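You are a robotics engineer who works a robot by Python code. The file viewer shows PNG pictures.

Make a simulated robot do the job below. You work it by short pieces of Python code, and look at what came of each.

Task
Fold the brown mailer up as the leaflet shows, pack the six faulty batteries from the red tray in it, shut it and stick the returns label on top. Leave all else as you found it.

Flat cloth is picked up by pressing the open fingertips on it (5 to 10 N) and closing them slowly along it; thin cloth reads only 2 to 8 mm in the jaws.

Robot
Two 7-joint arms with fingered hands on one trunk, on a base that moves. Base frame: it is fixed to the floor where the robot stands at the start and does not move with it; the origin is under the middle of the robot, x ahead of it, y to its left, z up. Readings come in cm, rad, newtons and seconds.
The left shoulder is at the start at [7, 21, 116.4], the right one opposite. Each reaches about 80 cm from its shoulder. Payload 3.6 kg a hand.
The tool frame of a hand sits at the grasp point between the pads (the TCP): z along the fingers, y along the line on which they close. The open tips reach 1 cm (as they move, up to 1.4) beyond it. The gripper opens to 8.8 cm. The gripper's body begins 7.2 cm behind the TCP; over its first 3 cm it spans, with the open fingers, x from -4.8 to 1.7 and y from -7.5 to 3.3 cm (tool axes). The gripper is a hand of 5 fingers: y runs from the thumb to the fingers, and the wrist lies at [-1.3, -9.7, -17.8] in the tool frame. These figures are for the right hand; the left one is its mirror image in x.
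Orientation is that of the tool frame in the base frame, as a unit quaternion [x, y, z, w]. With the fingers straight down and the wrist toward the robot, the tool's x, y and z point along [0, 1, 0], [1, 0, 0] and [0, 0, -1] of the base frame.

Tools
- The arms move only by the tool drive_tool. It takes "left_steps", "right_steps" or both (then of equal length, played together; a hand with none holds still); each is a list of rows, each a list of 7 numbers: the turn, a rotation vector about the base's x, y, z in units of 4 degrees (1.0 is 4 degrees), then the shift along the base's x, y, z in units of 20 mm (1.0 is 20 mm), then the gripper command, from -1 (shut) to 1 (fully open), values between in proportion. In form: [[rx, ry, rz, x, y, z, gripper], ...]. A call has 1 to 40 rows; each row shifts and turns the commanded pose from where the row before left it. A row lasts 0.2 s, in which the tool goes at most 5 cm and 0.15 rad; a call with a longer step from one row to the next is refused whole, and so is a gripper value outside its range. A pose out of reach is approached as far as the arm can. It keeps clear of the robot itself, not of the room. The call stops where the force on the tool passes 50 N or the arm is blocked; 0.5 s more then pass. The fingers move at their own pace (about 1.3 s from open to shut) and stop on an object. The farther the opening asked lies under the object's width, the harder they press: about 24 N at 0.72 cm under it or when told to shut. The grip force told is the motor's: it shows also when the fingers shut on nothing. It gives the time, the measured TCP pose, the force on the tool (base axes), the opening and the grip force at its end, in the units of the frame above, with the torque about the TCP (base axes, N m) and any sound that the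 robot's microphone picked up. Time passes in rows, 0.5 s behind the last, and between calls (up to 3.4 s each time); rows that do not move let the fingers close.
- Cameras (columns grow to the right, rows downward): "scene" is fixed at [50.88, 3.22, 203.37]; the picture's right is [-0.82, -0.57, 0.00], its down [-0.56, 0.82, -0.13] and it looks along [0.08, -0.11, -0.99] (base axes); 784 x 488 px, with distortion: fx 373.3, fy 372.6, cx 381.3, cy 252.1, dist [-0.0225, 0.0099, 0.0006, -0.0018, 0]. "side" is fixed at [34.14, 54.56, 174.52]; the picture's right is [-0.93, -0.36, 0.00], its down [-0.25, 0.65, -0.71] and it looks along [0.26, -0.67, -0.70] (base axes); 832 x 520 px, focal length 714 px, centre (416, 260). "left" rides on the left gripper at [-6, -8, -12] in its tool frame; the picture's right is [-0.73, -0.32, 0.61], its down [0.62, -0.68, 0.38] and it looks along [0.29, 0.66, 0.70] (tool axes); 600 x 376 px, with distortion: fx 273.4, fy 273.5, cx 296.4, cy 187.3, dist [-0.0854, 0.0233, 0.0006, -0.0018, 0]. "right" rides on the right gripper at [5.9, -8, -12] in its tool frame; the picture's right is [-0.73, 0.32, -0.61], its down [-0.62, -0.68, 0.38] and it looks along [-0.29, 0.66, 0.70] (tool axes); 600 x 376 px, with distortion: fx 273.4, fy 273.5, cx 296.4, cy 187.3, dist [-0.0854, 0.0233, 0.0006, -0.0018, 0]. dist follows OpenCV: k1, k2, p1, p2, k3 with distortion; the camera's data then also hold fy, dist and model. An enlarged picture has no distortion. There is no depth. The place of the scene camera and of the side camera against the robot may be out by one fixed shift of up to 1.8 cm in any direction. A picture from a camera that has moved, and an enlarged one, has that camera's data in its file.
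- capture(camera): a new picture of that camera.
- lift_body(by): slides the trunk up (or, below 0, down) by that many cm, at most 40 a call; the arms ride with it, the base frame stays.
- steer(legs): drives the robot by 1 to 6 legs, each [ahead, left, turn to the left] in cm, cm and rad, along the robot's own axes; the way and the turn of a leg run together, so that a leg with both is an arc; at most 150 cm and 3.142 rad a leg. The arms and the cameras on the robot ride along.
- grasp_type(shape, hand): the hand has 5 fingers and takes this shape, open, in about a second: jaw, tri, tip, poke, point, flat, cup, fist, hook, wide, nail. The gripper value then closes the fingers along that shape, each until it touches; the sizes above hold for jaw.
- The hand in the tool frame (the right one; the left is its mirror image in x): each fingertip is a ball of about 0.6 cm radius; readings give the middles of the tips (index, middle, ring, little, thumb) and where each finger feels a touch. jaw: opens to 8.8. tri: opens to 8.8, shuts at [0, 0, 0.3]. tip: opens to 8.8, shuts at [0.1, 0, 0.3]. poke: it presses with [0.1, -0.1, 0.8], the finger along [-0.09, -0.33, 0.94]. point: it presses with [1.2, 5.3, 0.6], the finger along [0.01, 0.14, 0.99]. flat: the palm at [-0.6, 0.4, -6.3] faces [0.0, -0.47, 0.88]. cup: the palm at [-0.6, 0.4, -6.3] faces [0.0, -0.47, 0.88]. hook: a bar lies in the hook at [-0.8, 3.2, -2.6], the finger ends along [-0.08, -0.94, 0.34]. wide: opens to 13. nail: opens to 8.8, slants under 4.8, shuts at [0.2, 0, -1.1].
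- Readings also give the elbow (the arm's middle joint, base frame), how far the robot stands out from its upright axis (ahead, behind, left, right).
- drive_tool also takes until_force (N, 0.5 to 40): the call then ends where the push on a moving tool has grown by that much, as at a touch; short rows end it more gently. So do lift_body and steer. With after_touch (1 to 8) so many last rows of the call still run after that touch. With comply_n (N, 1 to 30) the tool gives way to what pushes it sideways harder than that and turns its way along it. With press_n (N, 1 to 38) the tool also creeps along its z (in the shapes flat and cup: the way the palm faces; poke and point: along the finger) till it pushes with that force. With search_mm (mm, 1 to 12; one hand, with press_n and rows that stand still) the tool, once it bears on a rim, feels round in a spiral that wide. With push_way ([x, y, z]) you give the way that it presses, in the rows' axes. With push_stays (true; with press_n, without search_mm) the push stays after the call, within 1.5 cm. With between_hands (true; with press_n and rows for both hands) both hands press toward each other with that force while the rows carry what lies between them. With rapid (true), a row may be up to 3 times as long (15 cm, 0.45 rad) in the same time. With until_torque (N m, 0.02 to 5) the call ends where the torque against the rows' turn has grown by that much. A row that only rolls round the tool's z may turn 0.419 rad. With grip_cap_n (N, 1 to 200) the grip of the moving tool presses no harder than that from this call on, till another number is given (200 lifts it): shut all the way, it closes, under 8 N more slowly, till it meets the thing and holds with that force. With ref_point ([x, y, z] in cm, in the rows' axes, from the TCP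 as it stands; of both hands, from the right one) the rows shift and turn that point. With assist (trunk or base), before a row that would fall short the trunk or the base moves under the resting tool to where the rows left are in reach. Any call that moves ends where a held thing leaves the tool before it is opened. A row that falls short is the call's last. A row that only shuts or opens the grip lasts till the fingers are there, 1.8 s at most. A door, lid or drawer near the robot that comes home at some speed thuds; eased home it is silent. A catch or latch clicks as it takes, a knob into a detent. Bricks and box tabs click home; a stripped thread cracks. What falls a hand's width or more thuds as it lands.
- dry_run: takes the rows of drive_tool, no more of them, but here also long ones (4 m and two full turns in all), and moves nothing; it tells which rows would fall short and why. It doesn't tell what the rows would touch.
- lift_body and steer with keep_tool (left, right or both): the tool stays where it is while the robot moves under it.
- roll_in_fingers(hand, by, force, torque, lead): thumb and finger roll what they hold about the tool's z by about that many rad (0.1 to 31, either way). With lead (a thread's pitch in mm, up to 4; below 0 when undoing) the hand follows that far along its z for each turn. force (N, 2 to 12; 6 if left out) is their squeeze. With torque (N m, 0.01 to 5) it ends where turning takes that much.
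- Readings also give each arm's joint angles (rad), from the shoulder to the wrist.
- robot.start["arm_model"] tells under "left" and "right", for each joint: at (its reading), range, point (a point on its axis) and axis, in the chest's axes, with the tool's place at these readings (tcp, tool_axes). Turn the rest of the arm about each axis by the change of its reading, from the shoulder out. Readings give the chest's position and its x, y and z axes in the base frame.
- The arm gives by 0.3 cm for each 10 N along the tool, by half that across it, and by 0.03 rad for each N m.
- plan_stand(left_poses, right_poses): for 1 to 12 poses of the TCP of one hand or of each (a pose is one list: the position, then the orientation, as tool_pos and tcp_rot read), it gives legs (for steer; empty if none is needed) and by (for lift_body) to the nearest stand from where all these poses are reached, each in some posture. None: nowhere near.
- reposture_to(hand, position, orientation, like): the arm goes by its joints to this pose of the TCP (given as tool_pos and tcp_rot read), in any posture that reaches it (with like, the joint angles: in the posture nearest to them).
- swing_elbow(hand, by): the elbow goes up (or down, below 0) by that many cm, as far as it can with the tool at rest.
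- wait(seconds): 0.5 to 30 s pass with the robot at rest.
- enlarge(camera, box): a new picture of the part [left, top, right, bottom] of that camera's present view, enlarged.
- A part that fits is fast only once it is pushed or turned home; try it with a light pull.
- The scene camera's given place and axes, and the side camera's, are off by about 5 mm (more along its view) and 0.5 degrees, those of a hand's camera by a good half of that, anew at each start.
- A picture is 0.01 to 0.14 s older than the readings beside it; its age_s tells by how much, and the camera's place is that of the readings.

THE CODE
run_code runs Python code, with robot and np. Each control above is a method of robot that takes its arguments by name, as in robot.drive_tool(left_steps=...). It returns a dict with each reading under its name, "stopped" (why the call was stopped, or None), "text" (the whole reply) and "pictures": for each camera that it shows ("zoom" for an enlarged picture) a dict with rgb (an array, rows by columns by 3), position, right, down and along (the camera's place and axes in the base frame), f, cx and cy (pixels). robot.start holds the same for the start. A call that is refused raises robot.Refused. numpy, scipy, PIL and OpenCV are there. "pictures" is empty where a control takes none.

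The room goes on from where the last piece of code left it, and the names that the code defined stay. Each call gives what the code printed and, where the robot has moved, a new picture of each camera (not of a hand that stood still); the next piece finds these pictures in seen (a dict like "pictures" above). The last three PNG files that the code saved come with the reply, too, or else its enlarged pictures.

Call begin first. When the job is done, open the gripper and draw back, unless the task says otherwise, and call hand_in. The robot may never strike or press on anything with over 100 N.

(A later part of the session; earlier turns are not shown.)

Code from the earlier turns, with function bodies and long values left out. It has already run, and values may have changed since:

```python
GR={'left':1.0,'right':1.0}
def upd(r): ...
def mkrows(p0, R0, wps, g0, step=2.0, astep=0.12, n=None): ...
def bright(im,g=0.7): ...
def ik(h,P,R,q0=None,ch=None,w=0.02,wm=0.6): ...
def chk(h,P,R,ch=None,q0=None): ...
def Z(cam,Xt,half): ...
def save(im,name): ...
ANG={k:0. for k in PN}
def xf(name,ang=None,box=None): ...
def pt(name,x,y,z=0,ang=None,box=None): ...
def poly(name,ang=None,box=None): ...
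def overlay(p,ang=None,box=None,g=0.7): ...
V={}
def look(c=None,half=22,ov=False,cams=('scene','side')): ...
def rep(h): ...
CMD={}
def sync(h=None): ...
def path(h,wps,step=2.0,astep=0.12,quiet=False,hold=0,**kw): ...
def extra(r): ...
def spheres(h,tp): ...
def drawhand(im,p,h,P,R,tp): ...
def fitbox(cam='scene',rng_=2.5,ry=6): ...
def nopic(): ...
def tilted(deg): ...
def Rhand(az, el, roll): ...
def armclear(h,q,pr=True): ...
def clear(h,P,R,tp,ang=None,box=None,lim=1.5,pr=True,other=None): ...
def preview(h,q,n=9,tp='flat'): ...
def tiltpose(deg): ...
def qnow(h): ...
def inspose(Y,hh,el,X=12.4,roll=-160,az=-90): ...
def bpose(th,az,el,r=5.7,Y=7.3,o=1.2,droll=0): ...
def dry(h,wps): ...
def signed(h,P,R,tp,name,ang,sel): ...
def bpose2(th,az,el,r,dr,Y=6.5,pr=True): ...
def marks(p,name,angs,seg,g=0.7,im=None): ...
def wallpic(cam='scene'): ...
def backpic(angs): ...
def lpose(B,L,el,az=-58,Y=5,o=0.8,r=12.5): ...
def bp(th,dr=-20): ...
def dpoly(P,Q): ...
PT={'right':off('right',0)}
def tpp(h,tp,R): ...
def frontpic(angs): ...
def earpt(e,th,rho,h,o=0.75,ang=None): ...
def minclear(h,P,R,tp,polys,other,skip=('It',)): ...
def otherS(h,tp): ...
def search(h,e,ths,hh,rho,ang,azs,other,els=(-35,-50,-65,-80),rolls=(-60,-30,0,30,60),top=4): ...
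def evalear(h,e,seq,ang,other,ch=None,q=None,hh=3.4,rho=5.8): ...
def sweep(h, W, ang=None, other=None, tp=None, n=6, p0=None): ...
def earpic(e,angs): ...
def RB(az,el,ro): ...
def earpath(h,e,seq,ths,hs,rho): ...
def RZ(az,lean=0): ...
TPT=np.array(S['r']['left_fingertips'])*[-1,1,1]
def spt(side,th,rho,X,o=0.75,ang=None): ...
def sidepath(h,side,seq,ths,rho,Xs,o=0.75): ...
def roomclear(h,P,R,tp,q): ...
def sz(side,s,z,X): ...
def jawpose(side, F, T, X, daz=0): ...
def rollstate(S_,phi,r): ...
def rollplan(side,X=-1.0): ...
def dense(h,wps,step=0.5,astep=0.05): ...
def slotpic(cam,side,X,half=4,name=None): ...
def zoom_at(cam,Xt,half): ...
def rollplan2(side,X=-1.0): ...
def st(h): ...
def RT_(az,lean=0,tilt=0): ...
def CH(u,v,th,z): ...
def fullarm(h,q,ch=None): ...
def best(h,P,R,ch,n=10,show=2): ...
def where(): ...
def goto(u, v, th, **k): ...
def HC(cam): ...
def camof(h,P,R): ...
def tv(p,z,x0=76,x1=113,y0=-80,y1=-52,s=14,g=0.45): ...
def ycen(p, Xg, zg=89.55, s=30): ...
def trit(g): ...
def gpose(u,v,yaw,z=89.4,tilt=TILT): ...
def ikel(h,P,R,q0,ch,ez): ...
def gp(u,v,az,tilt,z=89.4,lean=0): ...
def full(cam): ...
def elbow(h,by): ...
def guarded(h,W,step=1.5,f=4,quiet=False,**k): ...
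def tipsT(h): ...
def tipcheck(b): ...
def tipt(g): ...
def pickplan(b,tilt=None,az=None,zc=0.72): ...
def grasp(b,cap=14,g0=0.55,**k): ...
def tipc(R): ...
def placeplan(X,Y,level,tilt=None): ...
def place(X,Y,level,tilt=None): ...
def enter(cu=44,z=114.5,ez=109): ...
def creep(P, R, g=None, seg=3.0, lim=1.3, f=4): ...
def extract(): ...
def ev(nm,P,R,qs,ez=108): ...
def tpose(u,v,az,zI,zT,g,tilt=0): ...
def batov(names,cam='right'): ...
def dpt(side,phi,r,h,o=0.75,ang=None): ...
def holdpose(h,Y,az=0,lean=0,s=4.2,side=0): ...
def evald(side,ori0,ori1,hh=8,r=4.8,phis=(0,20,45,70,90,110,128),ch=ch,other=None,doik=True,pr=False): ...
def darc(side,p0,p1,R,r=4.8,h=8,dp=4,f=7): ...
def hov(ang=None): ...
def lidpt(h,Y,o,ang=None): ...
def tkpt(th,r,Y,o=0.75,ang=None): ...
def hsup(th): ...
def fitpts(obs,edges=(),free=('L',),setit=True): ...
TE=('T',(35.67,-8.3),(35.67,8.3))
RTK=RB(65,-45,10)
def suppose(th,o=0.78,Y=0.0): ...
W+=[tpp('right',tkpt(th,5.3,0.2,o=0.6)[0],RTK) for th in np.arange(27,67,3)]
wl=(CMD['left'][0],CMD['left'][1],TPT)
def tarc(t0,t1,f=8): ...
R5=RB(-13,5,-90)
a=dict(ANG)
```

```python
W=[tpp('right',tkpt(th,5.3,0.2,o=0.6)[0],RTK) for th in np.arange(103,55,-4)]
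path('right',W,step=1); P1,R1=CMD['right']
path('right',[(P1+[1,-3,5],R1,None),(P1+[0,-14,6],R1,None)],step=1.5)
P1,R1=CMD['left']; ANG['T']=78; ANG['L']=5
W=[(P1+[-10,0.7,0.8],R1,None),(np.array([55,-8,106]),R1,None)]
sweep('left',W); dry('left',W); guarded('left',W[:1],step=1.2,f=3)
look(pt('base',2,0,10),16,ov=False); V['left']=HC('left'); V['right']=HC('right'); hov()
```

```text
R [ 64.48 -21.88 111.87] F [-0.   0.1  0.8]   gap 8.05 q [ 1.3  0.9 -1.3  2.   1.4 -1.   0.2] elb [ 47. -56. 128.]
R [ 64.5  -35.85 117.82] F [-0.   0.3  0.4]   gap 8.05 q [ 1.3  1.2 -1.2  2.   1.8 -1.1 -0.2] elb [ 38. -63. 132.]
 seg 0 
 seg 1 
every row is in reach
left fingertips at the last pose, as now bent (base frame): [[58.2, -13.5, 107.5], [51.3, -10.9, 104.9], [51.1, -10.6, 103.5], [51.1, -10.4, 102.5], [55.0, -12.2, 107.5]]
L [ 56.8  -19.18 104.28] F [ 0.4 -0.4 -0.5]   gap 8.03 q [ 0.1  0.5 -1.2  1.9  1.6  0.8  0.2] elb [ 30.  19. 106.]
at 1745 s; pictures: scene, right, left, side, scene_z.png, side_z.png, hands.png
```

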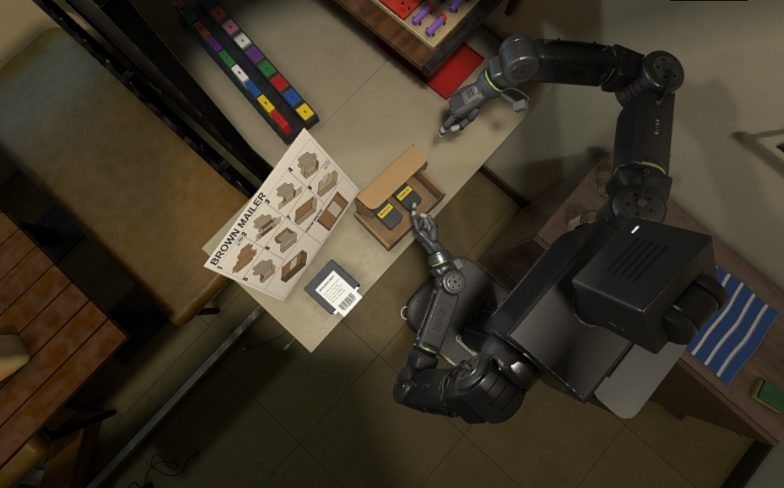

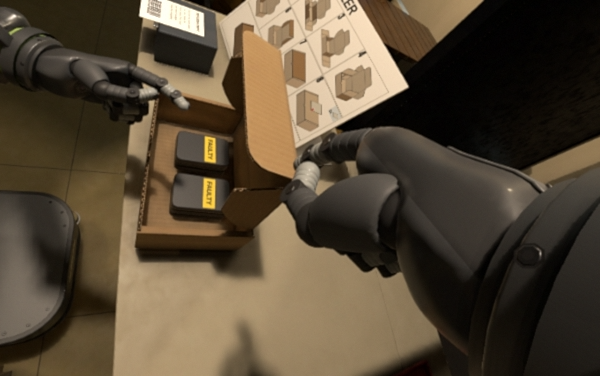

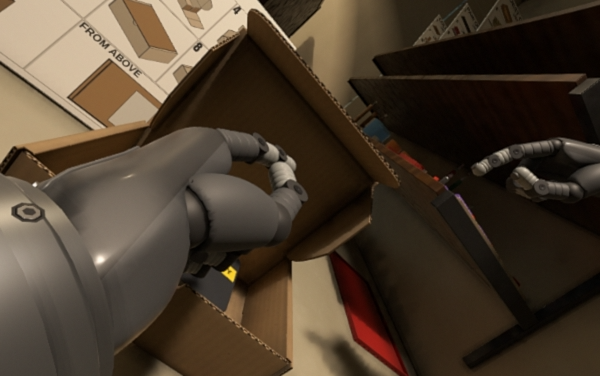

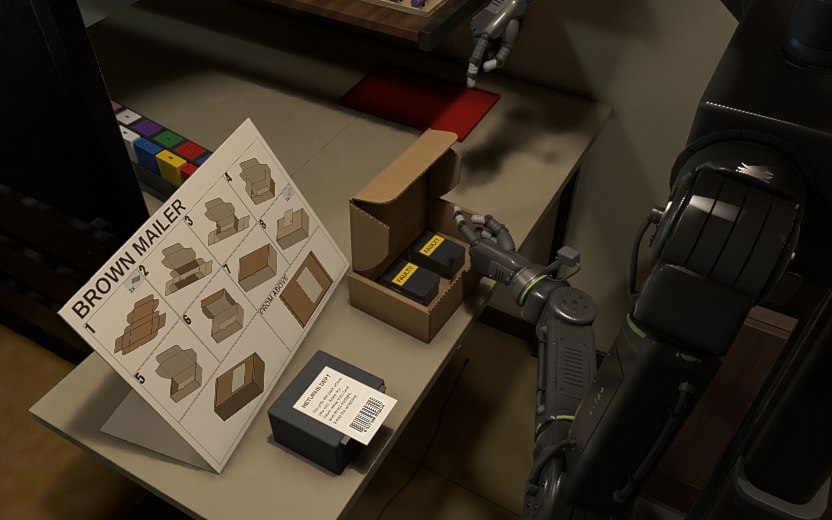

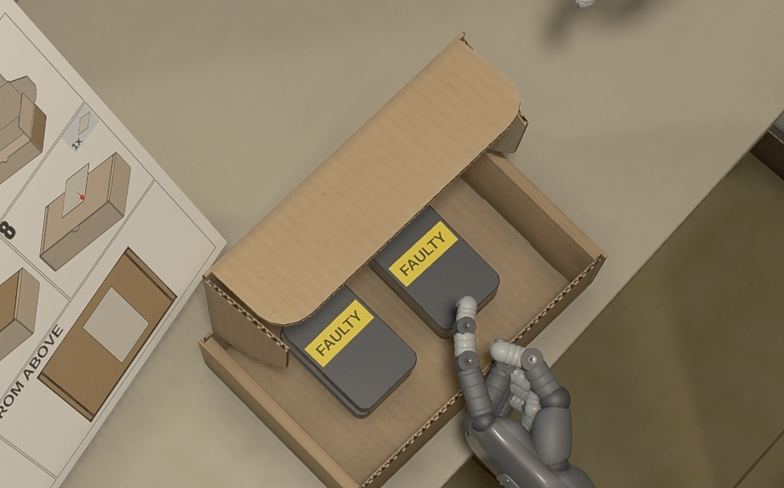

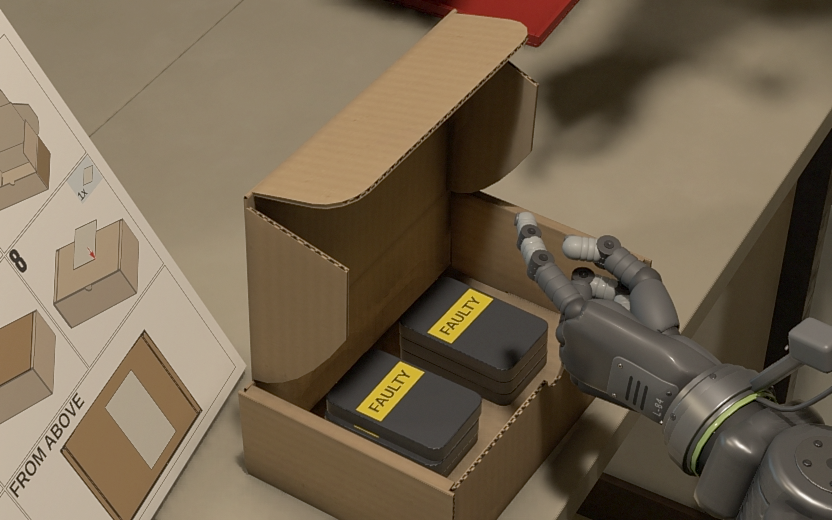

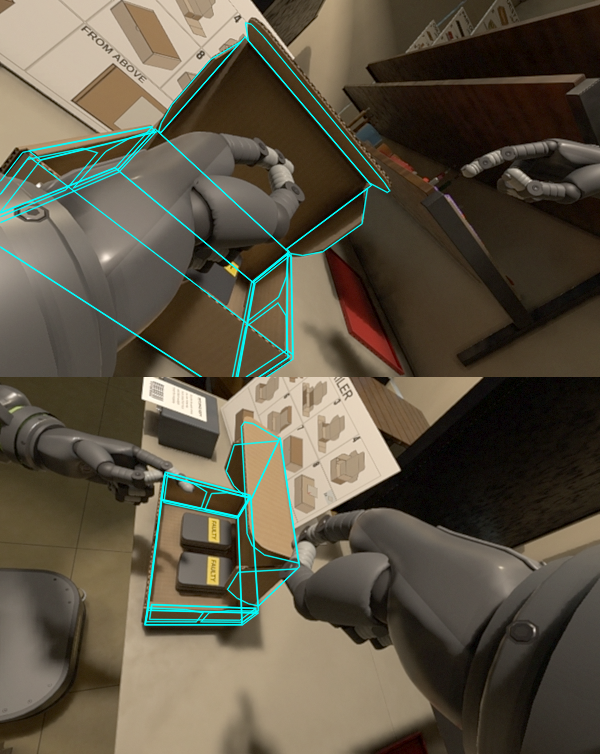

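```python
fitpts([('scene','FR',(606,256)),('scene','BL',(200,343)),('scene','Dl',(287,349)),('scene','Dr',(526,116)),('scene','Ll',(207,277)),('scene','Lr',(462,37)),
        ('side','FL',(453,489)),('side','BL',(240,391)),('side','FR',(651,262)),('side','BLb',(245,470)),('side','Dl',(347,270)),('side','Dr',(537,83)),('side','Ll',(248,196)),('side','Lr',(453,11))],
       [('scene',TE,(400,231)),('scene',TE,(470,165)),('side',TE,(400,160)),('side',TE,(470,94))],free=('L','T','Dl','Dr'))
save(overlay(V['scene']),'a.png'); save(bright(Z('side',pt('base',6,-10.8,9),5)['rgb'],0.5),'b.png'); save(bright(Z('right',pt('base',6,-10.8,9),6)['rgb'],0.5),'c.png')
```

```text
[ 66.07 -16.89  -3.74   3.99  74.51  98.98  88.44] res [ 0. -2. -1. -3.  1. -1.  3.  3. -3. -1.  1. -5.  1.  6. -1.  1.  0. -4.
  2.  6. -0.  3.  1.  1. -3.  4.  1. -0. -1. -2.  1.  0.]
at 1745 s; pictures: a.png, b.png, c.png
```

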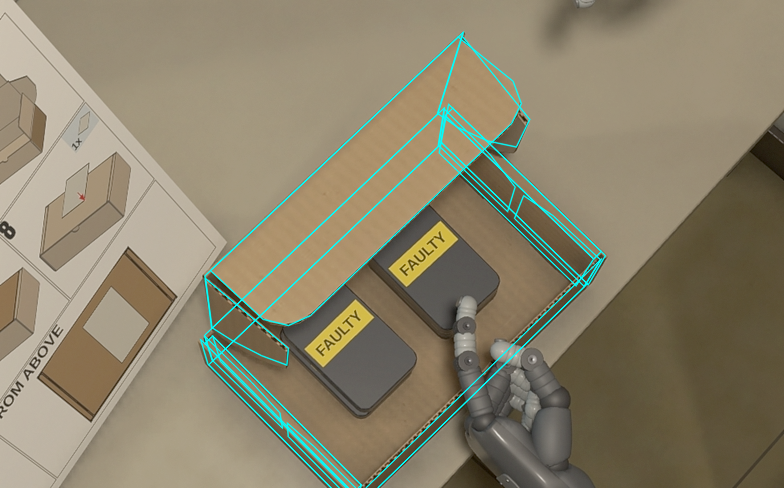

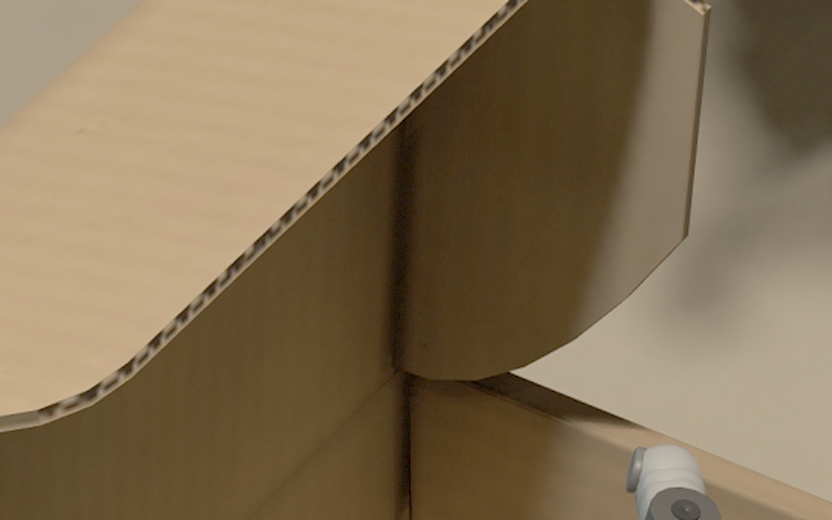

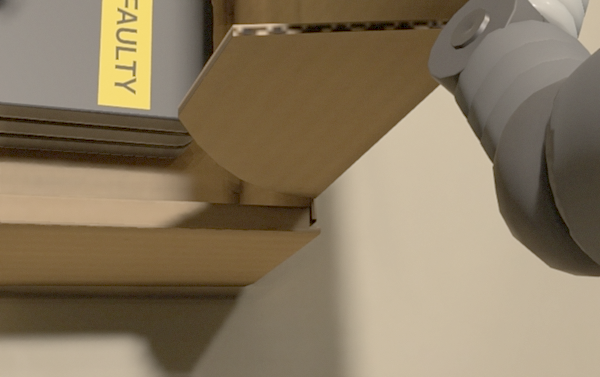

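```python
def A_(**k):
    a=dict(ANG); a.update(k); return a
def inbox(X):
    Rm,t=xf('base'); return (np.asarray(X)-t)@Rm
for L in (52,58,62,64,66,68,70,75):
    print(L,[(T,inbox(pt('T',35.67,0,0,A_(L=L,T=T)))[[0,2]].round(2).tolist()) for T in (100,104,107)], 'finger',inbox(tkpt(105,5.3,0,0.7,A_(L=L))[0]).round(2))
def hl(L): return float(np.interp(L,[0,30,55,100],[12.5,12.5,9.5,9.5]))
def lpush(L,R,h=None,Y=0,o=0.72): return tpp('right',lidpt(hl(L) if h is None else h,Y,-o,A_(L=L)),R)
res_=[]
for az in (65,85,100):
  for el in (-25,-40,-55):
    for ro in (-20,10,40):
        R=RB(az,el,ro); worst=(9,); q=None; mm=9
        for L in (4,20,40,65,90):
            a=A_(L=L,T=75 if L<55 else 100); P=lpush(L,R)[0]; tp=P+R@PT['right']
            nm,Q,rr=spheres('right',TPT); Q=P+Q@R.T; near=np.linalg.norm(Q-tp,axis=1)<3; tipm=np.linalg.norm(Q-tp,axis=1)<0.3
            o=clear('right',P,R,TPT,a,pr=False); d=dpoly(Q,poly('L',a))-0.12-rr
            o['L']=(round(min(d[~near].min(),d[near&~tipm].min()+0.9),1),'x')
            k=min(o,key=lambda k:o[k][0])
            if o[k][0]<worst[0]: worst=(o[k][0],k,o[k][1],L)
            q,e,m=ik('right',P,R,q,None,w=0.005); mm=min(mm,m.min()-e)
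            if L==4: fa=fullarm('right',q)
        res_.append((worst,az,el,ro,round(float(mm),2),q.round(1),fa))
res_.sort(key=lambda x:-x[0][0])
for r_ in res_[:10]: print(*r_)
save(bright(Z('side',pt('base',-7.4,0,7),4)['rgb'],0.5),'b.png'); save(overlay(Z('scene',pt('base',-7.4,0,7),5)),'c.png')
```

```text
52 [(100, [-6.84, 10.66]), (104, [-6.44, 10.45]), (107, [-6.13, 10.32])] finger [-6.49  0.   11.79]
58 [(100, [-7.12, 9.13]), (104, [-6.7, 8.97]), (107, [-6.38, 8.87])] finger [-6.89 -0.   10.29]
62 [(100, [-7.22, 8.1]), (104, [-6.79, 7.97]), (107, [-6.46, 7.89])] finger [-7.07 -0.    9.28]
64 [(100, [-7.24, 7.59]), (104, [-6.81, 7.47]), (107, [-6.47, 7.4])] finger [-7.13 -0.    8.76]
66 [(100, [-7.25, 7.07]), (104, [-6.81, 6.97]), (107, [-6.47, 6.91])] finger [-7.18 -0.    8.25]
68 [(100, [-7.23, 6.55]), (104, [-6.79, 6.46]), (107, [-6.45, 6.42])] finger [-7.2   0.    7.73]
70 [(100, [-7.2, 6.03]), (104, [-6.75, 5.96]), (107, [-6.41, 5.93])] finger [-7.21  0.    7.22]
75 [(100, [-7.04, 4.75]), (104, [-6.59, 4.72]), (107, [-6.25, 4.72])] finger [-7.15  0.    5.93]
(np.float64(0.4), 'L', 'x', 4) 100 -55 10 0.3 [ 1.5  0.6 -2.   1.6  1.9 -0.8 -0.7] {}
(np.float64(0.4), 'L', 'x', 4) 100 -55 40 0.3 [ 1.5  0.5 -2.2  1.5  2.2 -0.7 -0.4] {}
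(np.float64(0.2), 'L', 'x', 4) 85 -55 40 0.3 [ 1.3  0.7 -1.8  1.7  1.7 -0.8  0.1] {}
(np.float64(0.2), 'L', 'x', 4) 100 -25 10 0.3 [ 1.1  0.7 -1.7  1.3  2.5 -0.8 -1.5] {'shelf': 0.8}
(np.float64(0.2), 'L', 'x', 4) 100 -40 10 0.3 [ 1.2  0.7 -1.8  1.5  2.1 -0.8 -1.1] {'shelf': 3.7}
(np.float64(0.2), 'L', 'x', 4) 100 -40 40 0.3 [ 1.4  0.6 -2.   1.4  2.5 -0.8 -0.8] {'shelf': 2.7}
(np.float64(0.1), 'L', 'x', 4) 85 -55 10 0.3 [ 1.3  0.7 -1.8  1.7  1.5 -0.8 -0.3] {}
(-0.1, 'T', 'Tt', 4) 65 -55 -20 0.3 [ 1.1  0.7 -1.6  1.9  1.  -1.  -0.1] {}
(-0.1, 'T', 'Tt', 4) 65 -55 10 0.3 [ 1.1  0.7 -1.6  1.9  1.1 -0.9  0.3] {}
(np.float64(-0.1), 'L', 'x', 4) 65 -55 40 0.3 [ 1.   0.8 -1.5  1.9  1.2 -0.9  0.7] {}
at 1745 s; pictures: b.png, c.png
```

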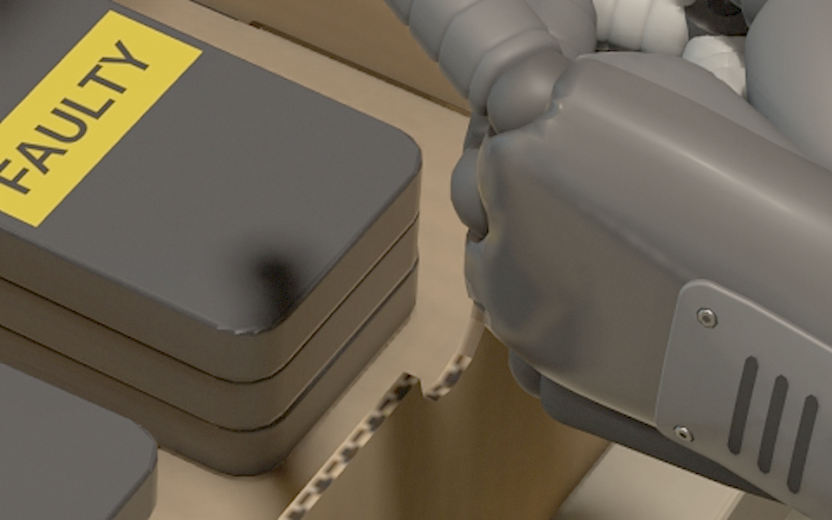

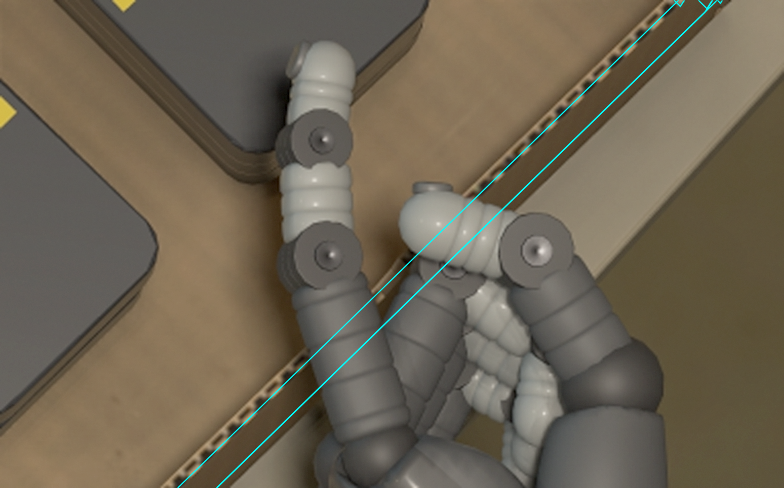

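```python
RG=RB(-10,-12,-85); RL=RB(90,-55,20)
for L,T in ((52,75),(52,104),(68,104)):
    tp,a=tkpt(T,5.0,0,0.7,A_(L=L)); w=tpp('left',tp,RG); wr=lpush(L,RL); print(L,T,end=''); clear('left',w[0],w[1],TPT,a,lim=2.5,other=(wr[0],wr[1],TPT)); print(fullarm('left',chk('left',w[0],w[1])))
sync('left'); wl=tpp('left',pt('base',-13.5,0,12.5),RG); sweep('left',[wl]); dry('left',[wl]); path('left',[wl],step=1.2)
sync('right'); w0=lpush(4,RL,h=13,o=1.6)
W=[(w0[0]+[0,-3,8],RL,None),w0]; sweep('right',W); dry('right',W)
path('right',W[:1],step=1.5); print(fullarm('right',qnow('right')))
print(guarded('right',W[1:],step=0.8,f=2.5)); hov()
```

```text
52 75    T:-0.0/It
left err 0.00 minmarg 0.41 j4 q [ 0.04  0.52 -1.26  2.1   2.07  0.93 -0.27] elb [ 28.  20. 106.] wr [ 36.  -8. 105.]
{}
52 104    T:-0.0/It
left err 0.00 minmarg 0.50 j4 q [ 0.06  0.49 -1.23  2.01  2.06  0.88 -0.22] elb [ 29.  19. 106.] wr [ 38.  -8. 103.]
{}
68 104    F:0.1/It T:-0.0/It
left err 0.00 minmarg 0.58 j6 q [ 0.02  0.47 -1.24  1.87  1.91  0.83 -0.06] elb [ 28.  19. 106.] wr [37. -8. 99.]
{}
 seg 0 
every row is in reach
left fingertips at the last pose, as now bent (base frame): [[50.0, -22.7, 100.3], [42.6, -20.1, 99.9], [42.1, -19.6, 98.7], [41.8, -19.2, 97.8], [46.8, -21.7, 101.3]]
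L [ 47.75 -18.54  99.62] F [-0.6  0.4 -0.1]   gap 8.03 q [-0.1  0.5 -1.3  2.1  1.8  0.9 -0.2] elb [ 23.  20. 106.]
 seg 0 
 seg 1 L:0.8/It T:0.9/It
every row is in reach
right fingertips at the last pose, as now bent (base frame): [[71.6, -27.3, 108.1], [72.2, -32.9, 113.6], [73.4, -33.6, 113.9], [74.4, -34.0, 114.0], [70.9, -29.3, 111.0]]
R [ 74.22 -26.01 116.97] F [0.2 0.3 0.7]   gap 8.05 q [ 1.7  0.6 -1.7  1.3  2.1 -1.3 -0.5] elb [ 53. -49. 137.]
{}
R [ 74.19 -22.98 109.11] F [0.7 0.1 1.1]   gap 8.05 q [ 1.5  0.5 -1.7  1.3  2.  -1.1 -0.5] elb [ 54. -47. 133.]
True
at 1756 s; pictures: scene, right, left, side, hands.png
```

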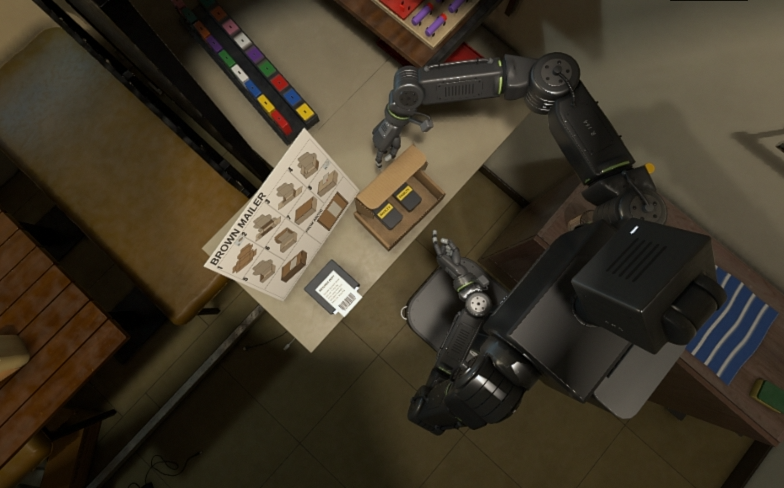

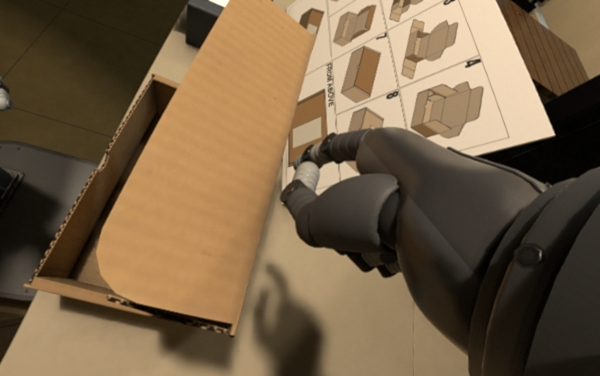

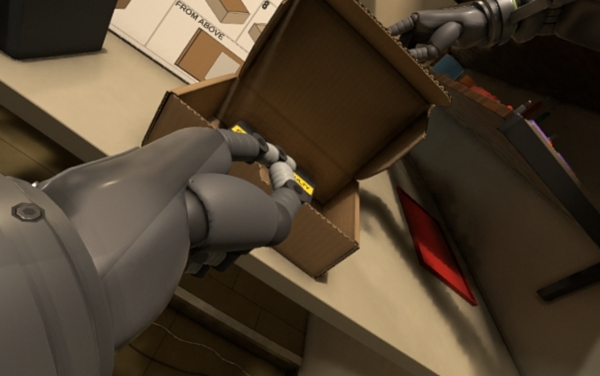

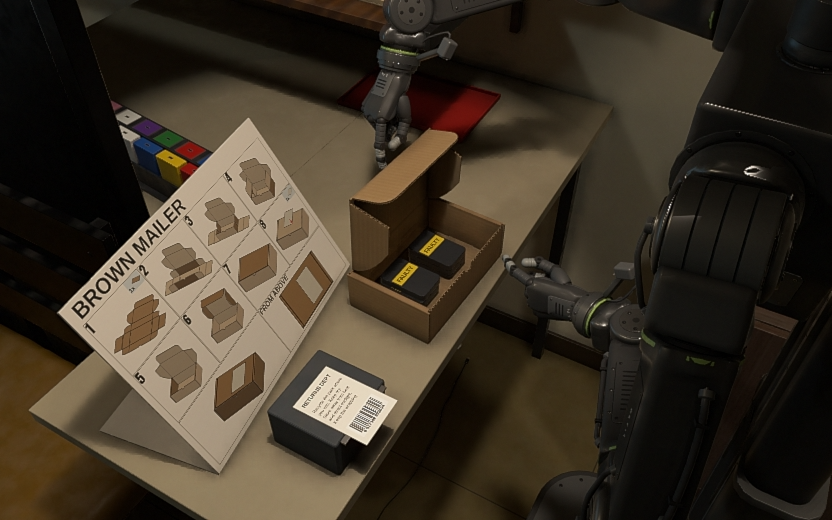

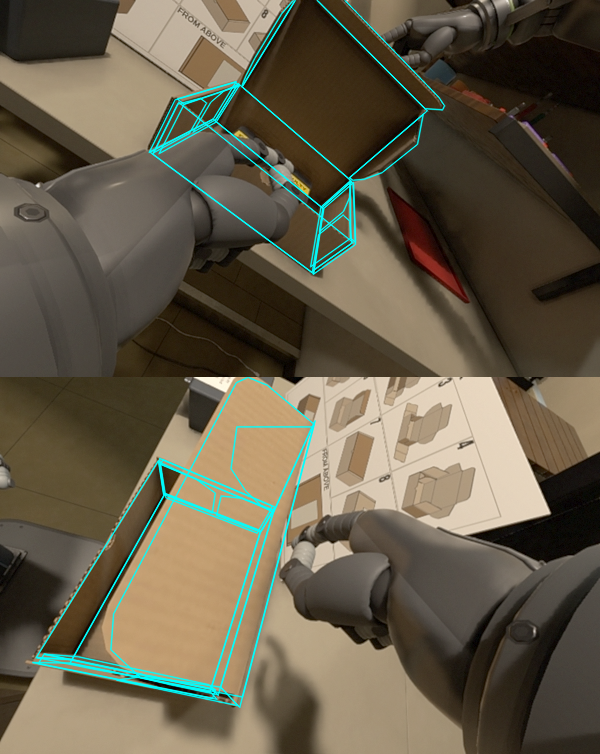

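```python
def hl(L): return float(np.interp(L,[0,30,55,100],[13,12.5,9.5,9.5]))
def larc(L0,L1,f=4.0,h=None,dL=2):
    W=[lpush(L,RL,h) for L in np.linspace(L0,L1,int(abs(L1-L0)/dL)+1)]
    r=path('right',W,step=1,until_force=f,hold=3); return not r['stopped']
print(larc(2,36)); ANG['L']=36
look(pt('base',2,0,9),15,ov=True); hov()
```

```text
R [ 67.07 -22.48 106.11] F [ 0.7 -0.1  1.6]  mean [1.45 0.36 2.01]  touch I gap 0.0 q [ 1.5  0.7 -1.8  1.6  1.9 -0.9 -0.3] elb [ 52. -51. 133.]
True
at 1761 s; pictures: scene, right, side, scene_z.png, side_z.png, hands.png
```

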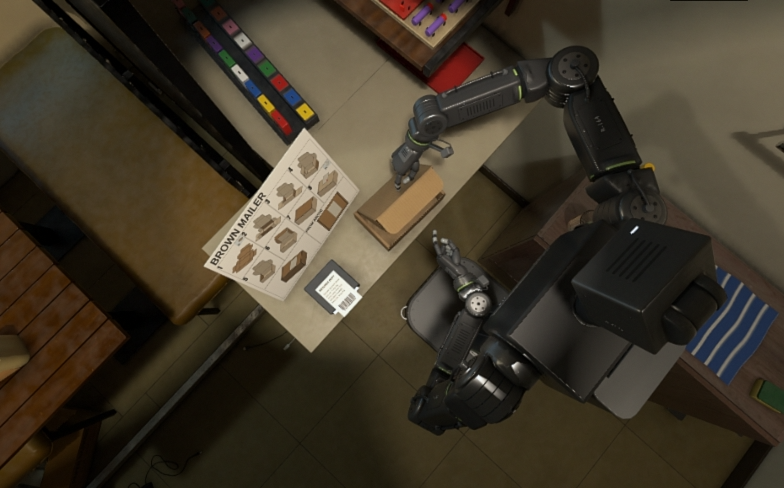

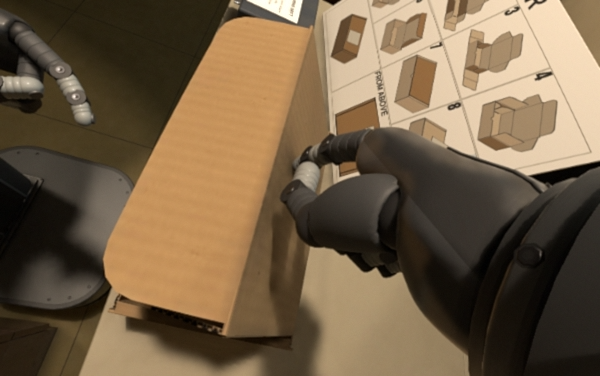

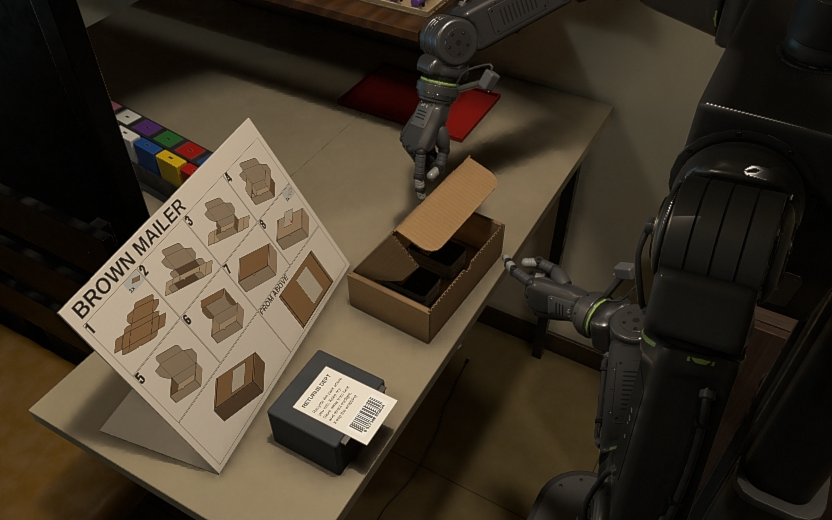

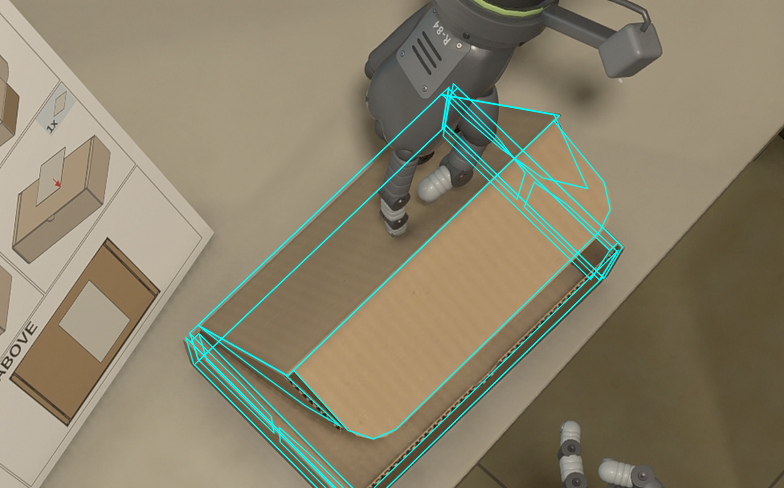

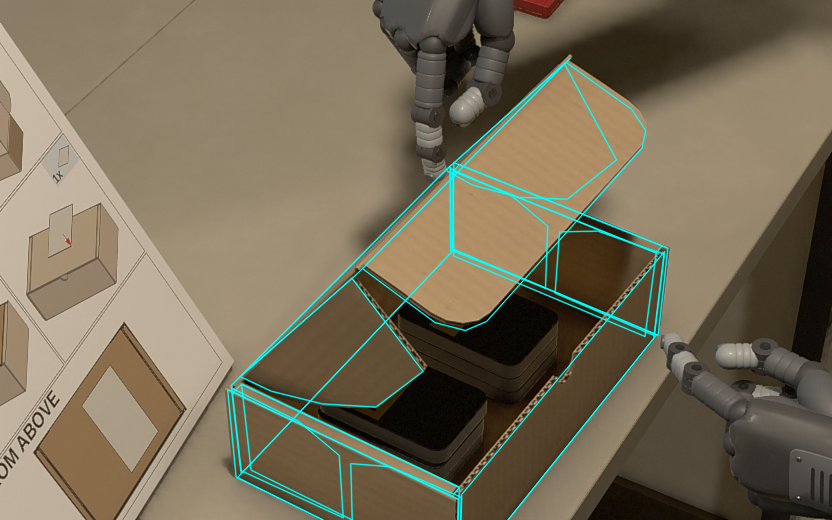

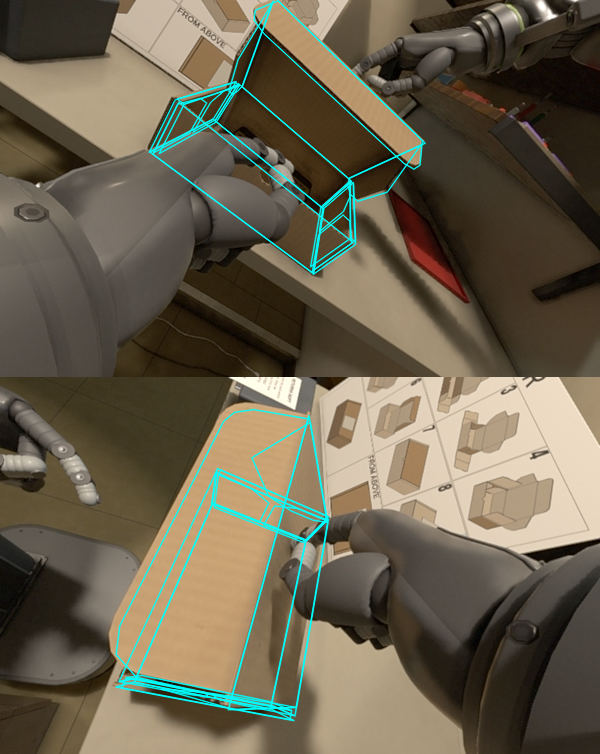

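```python
print(larc(36,53,f=2.5)); ANG['L']=53
save(bright(Z('left',pt('base',1,-10.8,8),8)['rgb'],0.45),'a.png'); save(bright(Z('right',pt('base',-1,-10.8,8),8)['rgb'],0.6),'b.png')
V['side']=Z('side',pt('base',0,0,8),15); save(overlay(V['side']),'c.png')
```

```text
R [ 66.17 -22.45 102.44] F [ 0.2 -1.1  2.5]  mean [0.73 0.04 2.18]  touch I gap 0.0 q [ 1.5  0.6 -1.8  1.6  1.8 -0.9 -0.3] elb [ 52. -51. 131.]
True
at 1764 s; pictures: scene, right, side, a.png, b.png, c.png
```

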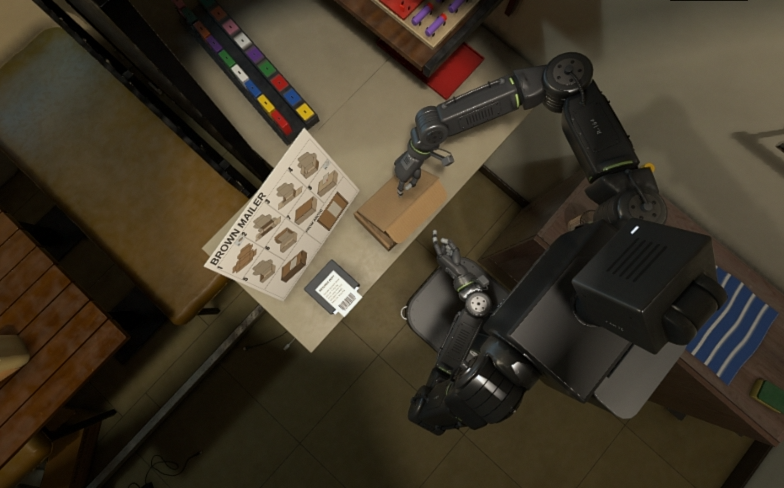

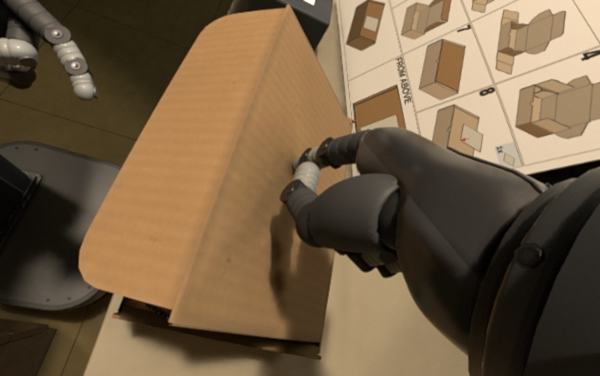

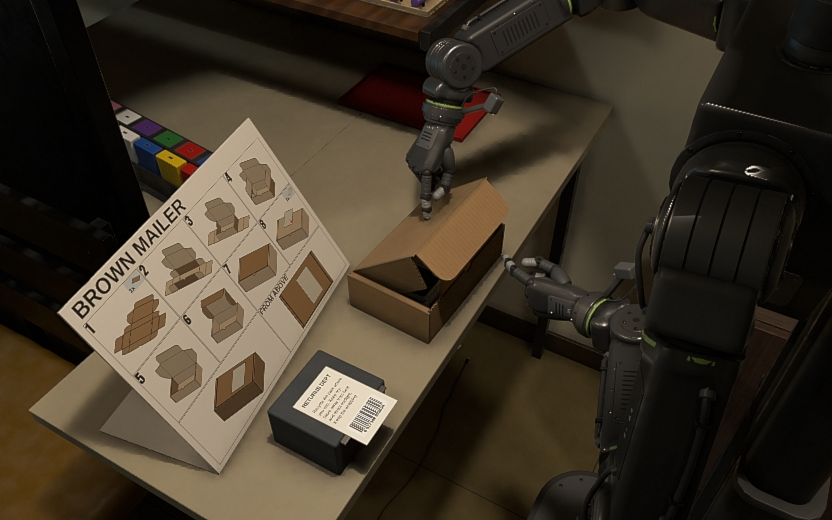

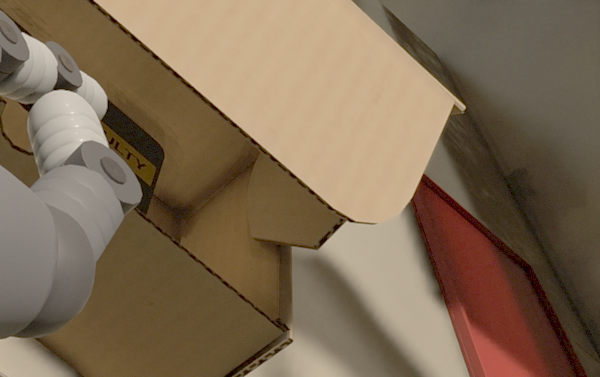

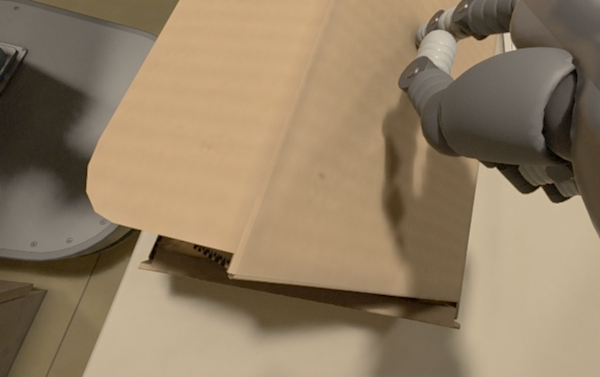

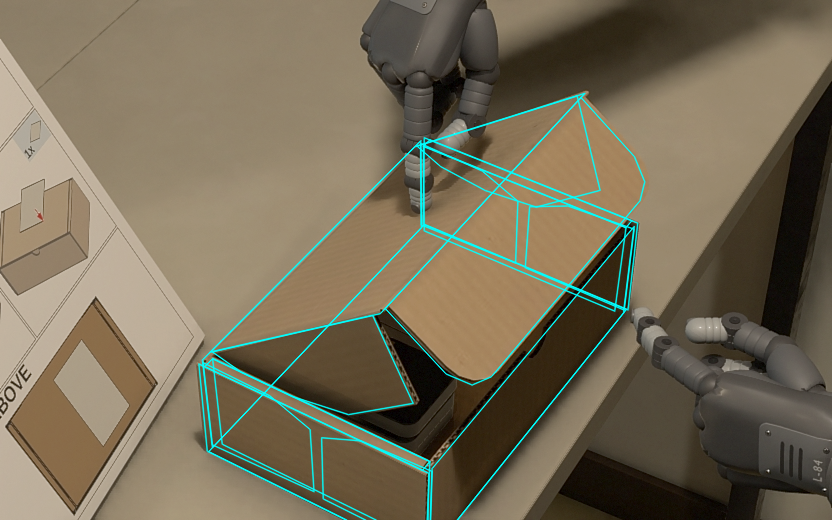

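```python
def gpose_(L,T,r=5.0,o=0.68): return tpp('left',tkpt(T,r,0,o,A_(L=L))[0],RG)
sync('left')
W=[(gpose_(53,72,o=2.0)[0]+[-2.5,0,0],RG,None),gpose_(53,72,o=2.0)]
sweep('left',W,other=(*CMD['right'],TPT)); path('left',W,step=1.0)
W=[gpose_(53,T) for T in np.arange(68,105,3)]
r=path('left',W,step=1,until_force=6,hold=3); rep('right'); ANG['T']=104
look(pt('base',0,0,8),15,ov=True); hov()
```

```text
seg 0 
 seg 1 
L [ 52.5  -18.84 102.54] F [-0.   0.3 -0.1]   gap 8.03 q [-0.   0.5 -1.2  2.2  2.1  0.9 -0.4] elb [ 26.  20. 106.]
L [ 54.94 -18.88  99.19] F [-3.1 -0.2  2.4]  mean [-3.06 -0.38  2.17]  touch I gap 8.03 q [ 0.   0.5 -1.2  2.   2.   0.8 -0.2] elb [ 28.  19. 106.]
R [ 66.12 -22.43 102.41] F [-0.4 -0.2  1. ]  mean [-0.16 -0.17  0.11]  gap 0.0 q [ 1.5  0.6 -1.8  1.6  1.8 -0.9 -0.3] elb [ 52. -51. 131.]
at 1770 s; pictures: scene, left, side, scene_z.png, side_z.png, hands.png
```

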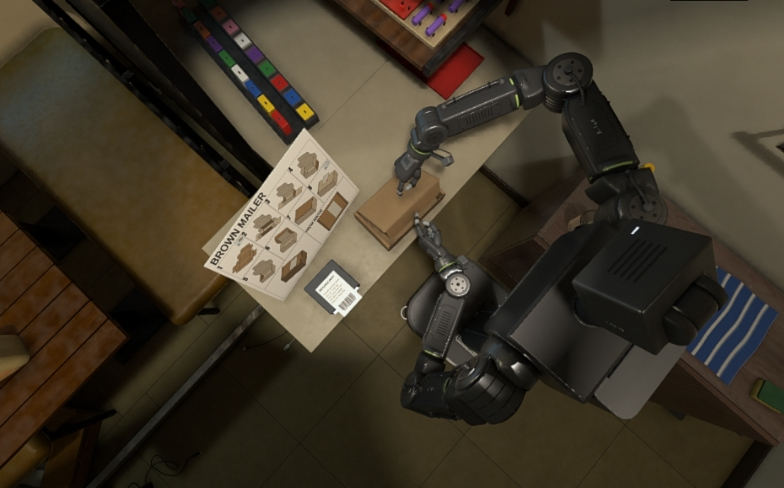

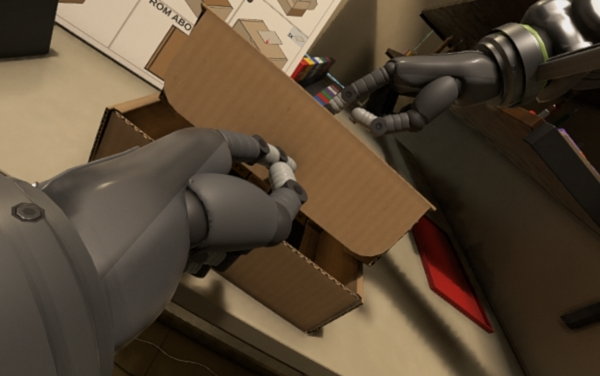

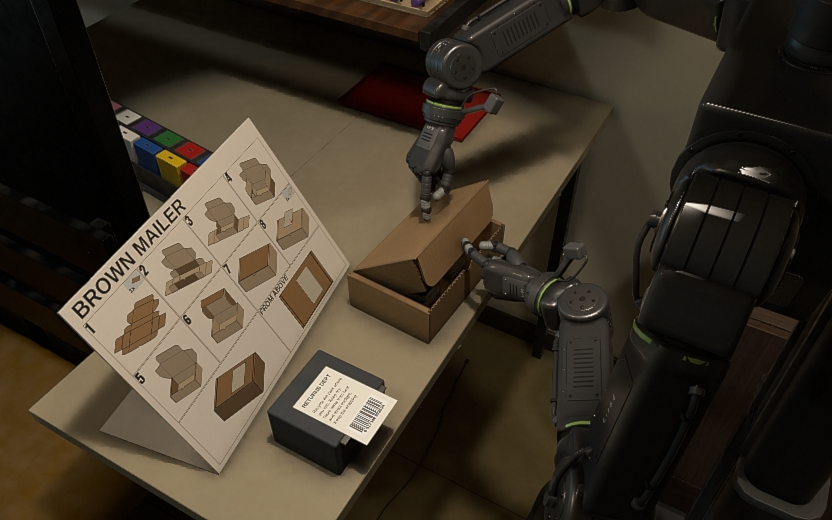

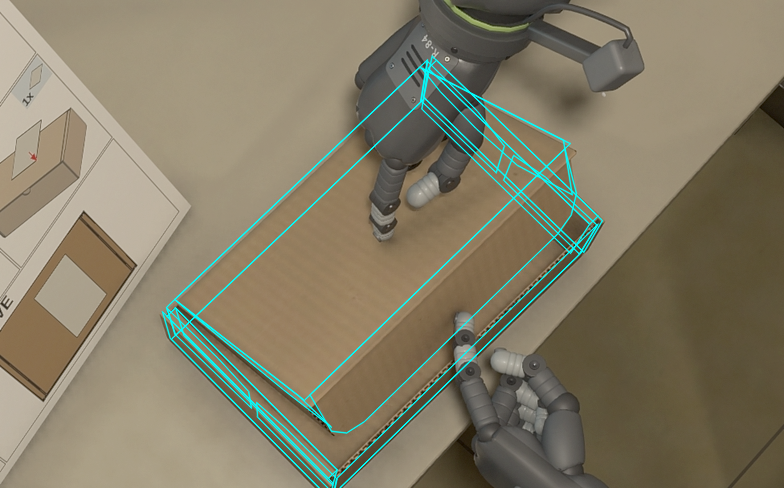

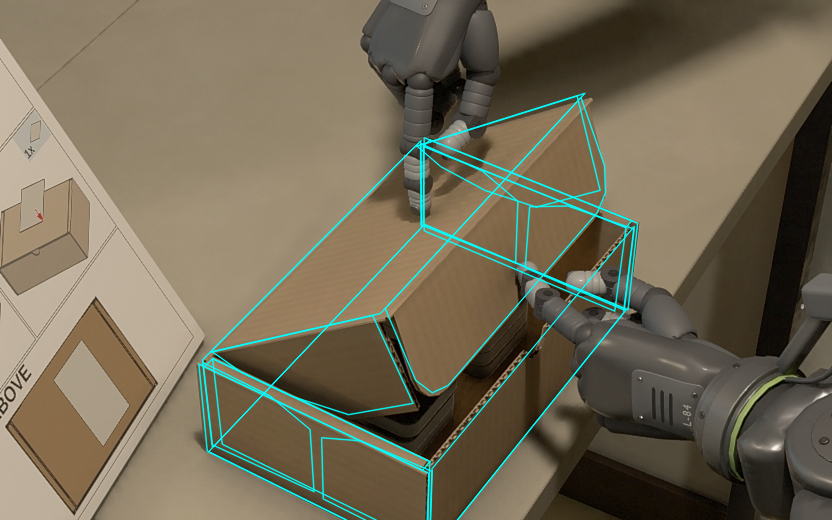

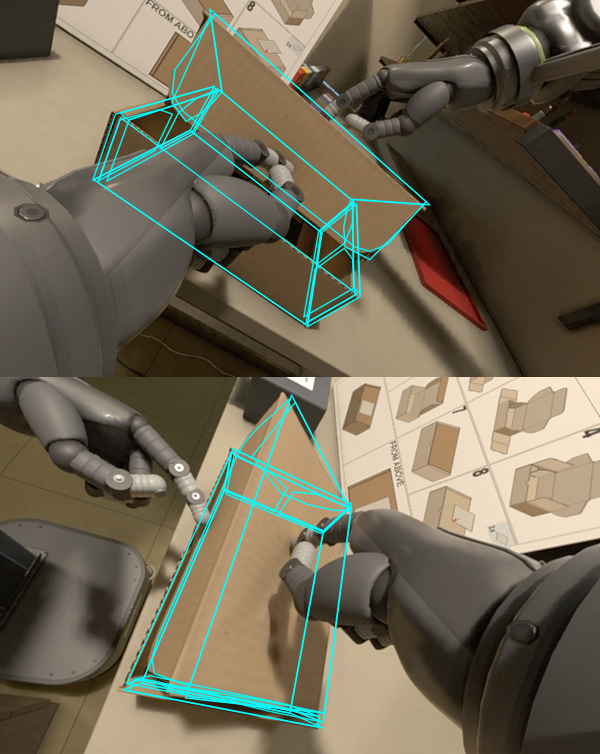

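```python
def path2(WL,WR,hold=0,**kw):
    rows={}
    for h,W in (('left',WL),('right',WR)):
        if h not in CMD: sync(h)
        rows[h]=mkrows(*CMD[h],W,GR[h],n=[1]*len(W)); rows[h]+=[[0,0,0,0,0,0,rows[h][-1][6]]]*hold
    CMD.clear(); r=upd(robot.drive_tool(left_steps=rows['left'],right_steps=rows['right'],**kw)); extra(r)
    GR['left']=rows['left'][-1][6]; GR['right']=rows['right'][-1][6]
    if not r['stopped']: CMD['left']=WL[-1][:2]; CMD['right']=WR[-1][:2]
    rep('left'); rep('right'); return r
Ls=np.linspace(54,63,8); Ts=np.linspace(104,106.5,8)
r=path2([gpose_(L,T) for L,T in zip(Ls,Ts)],[lpush(L,RL) for L in Ls],hold=3,until_force=4)
ANG['L']=63; ANG['T']=105
V['scene']=Z('scene',pt('base',-5,0,8),14); save(bright(V['scene']['rgb'],0.6),'a.png'); V['side']=Z('side',pt('base',-6.5,8,8),6); save(overlay(V['side'],g=0.5),'b.png'); save(bright(Z('right',pt('base',-7,-6,8),7)['rgb'],0.6),'c.png')
```

```text
L [ 54.53 -18.8   96.53] F [-2.1 -0.4  1.5]  mean [-2.86  0.32  1.79]  touch I gap 8.03 q [-0.   0.5 -1.2  1.9  2.   0.8 -0.1] elb [ 27.  19. 106.]
R [ 65.2  -22.32 101.1 ] F [ 1.1 -0.2  0.6]  mean [0.31 0.63 0.63]  touch I gap 0.0 q [ 1.5  0.7 -1.9  1.7  1.8 -0.9 -0.3] elb [ 52. -51. 130.]
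at 1772 s; pictures: scene, right, left, side, a.png, b.png, c.png
```

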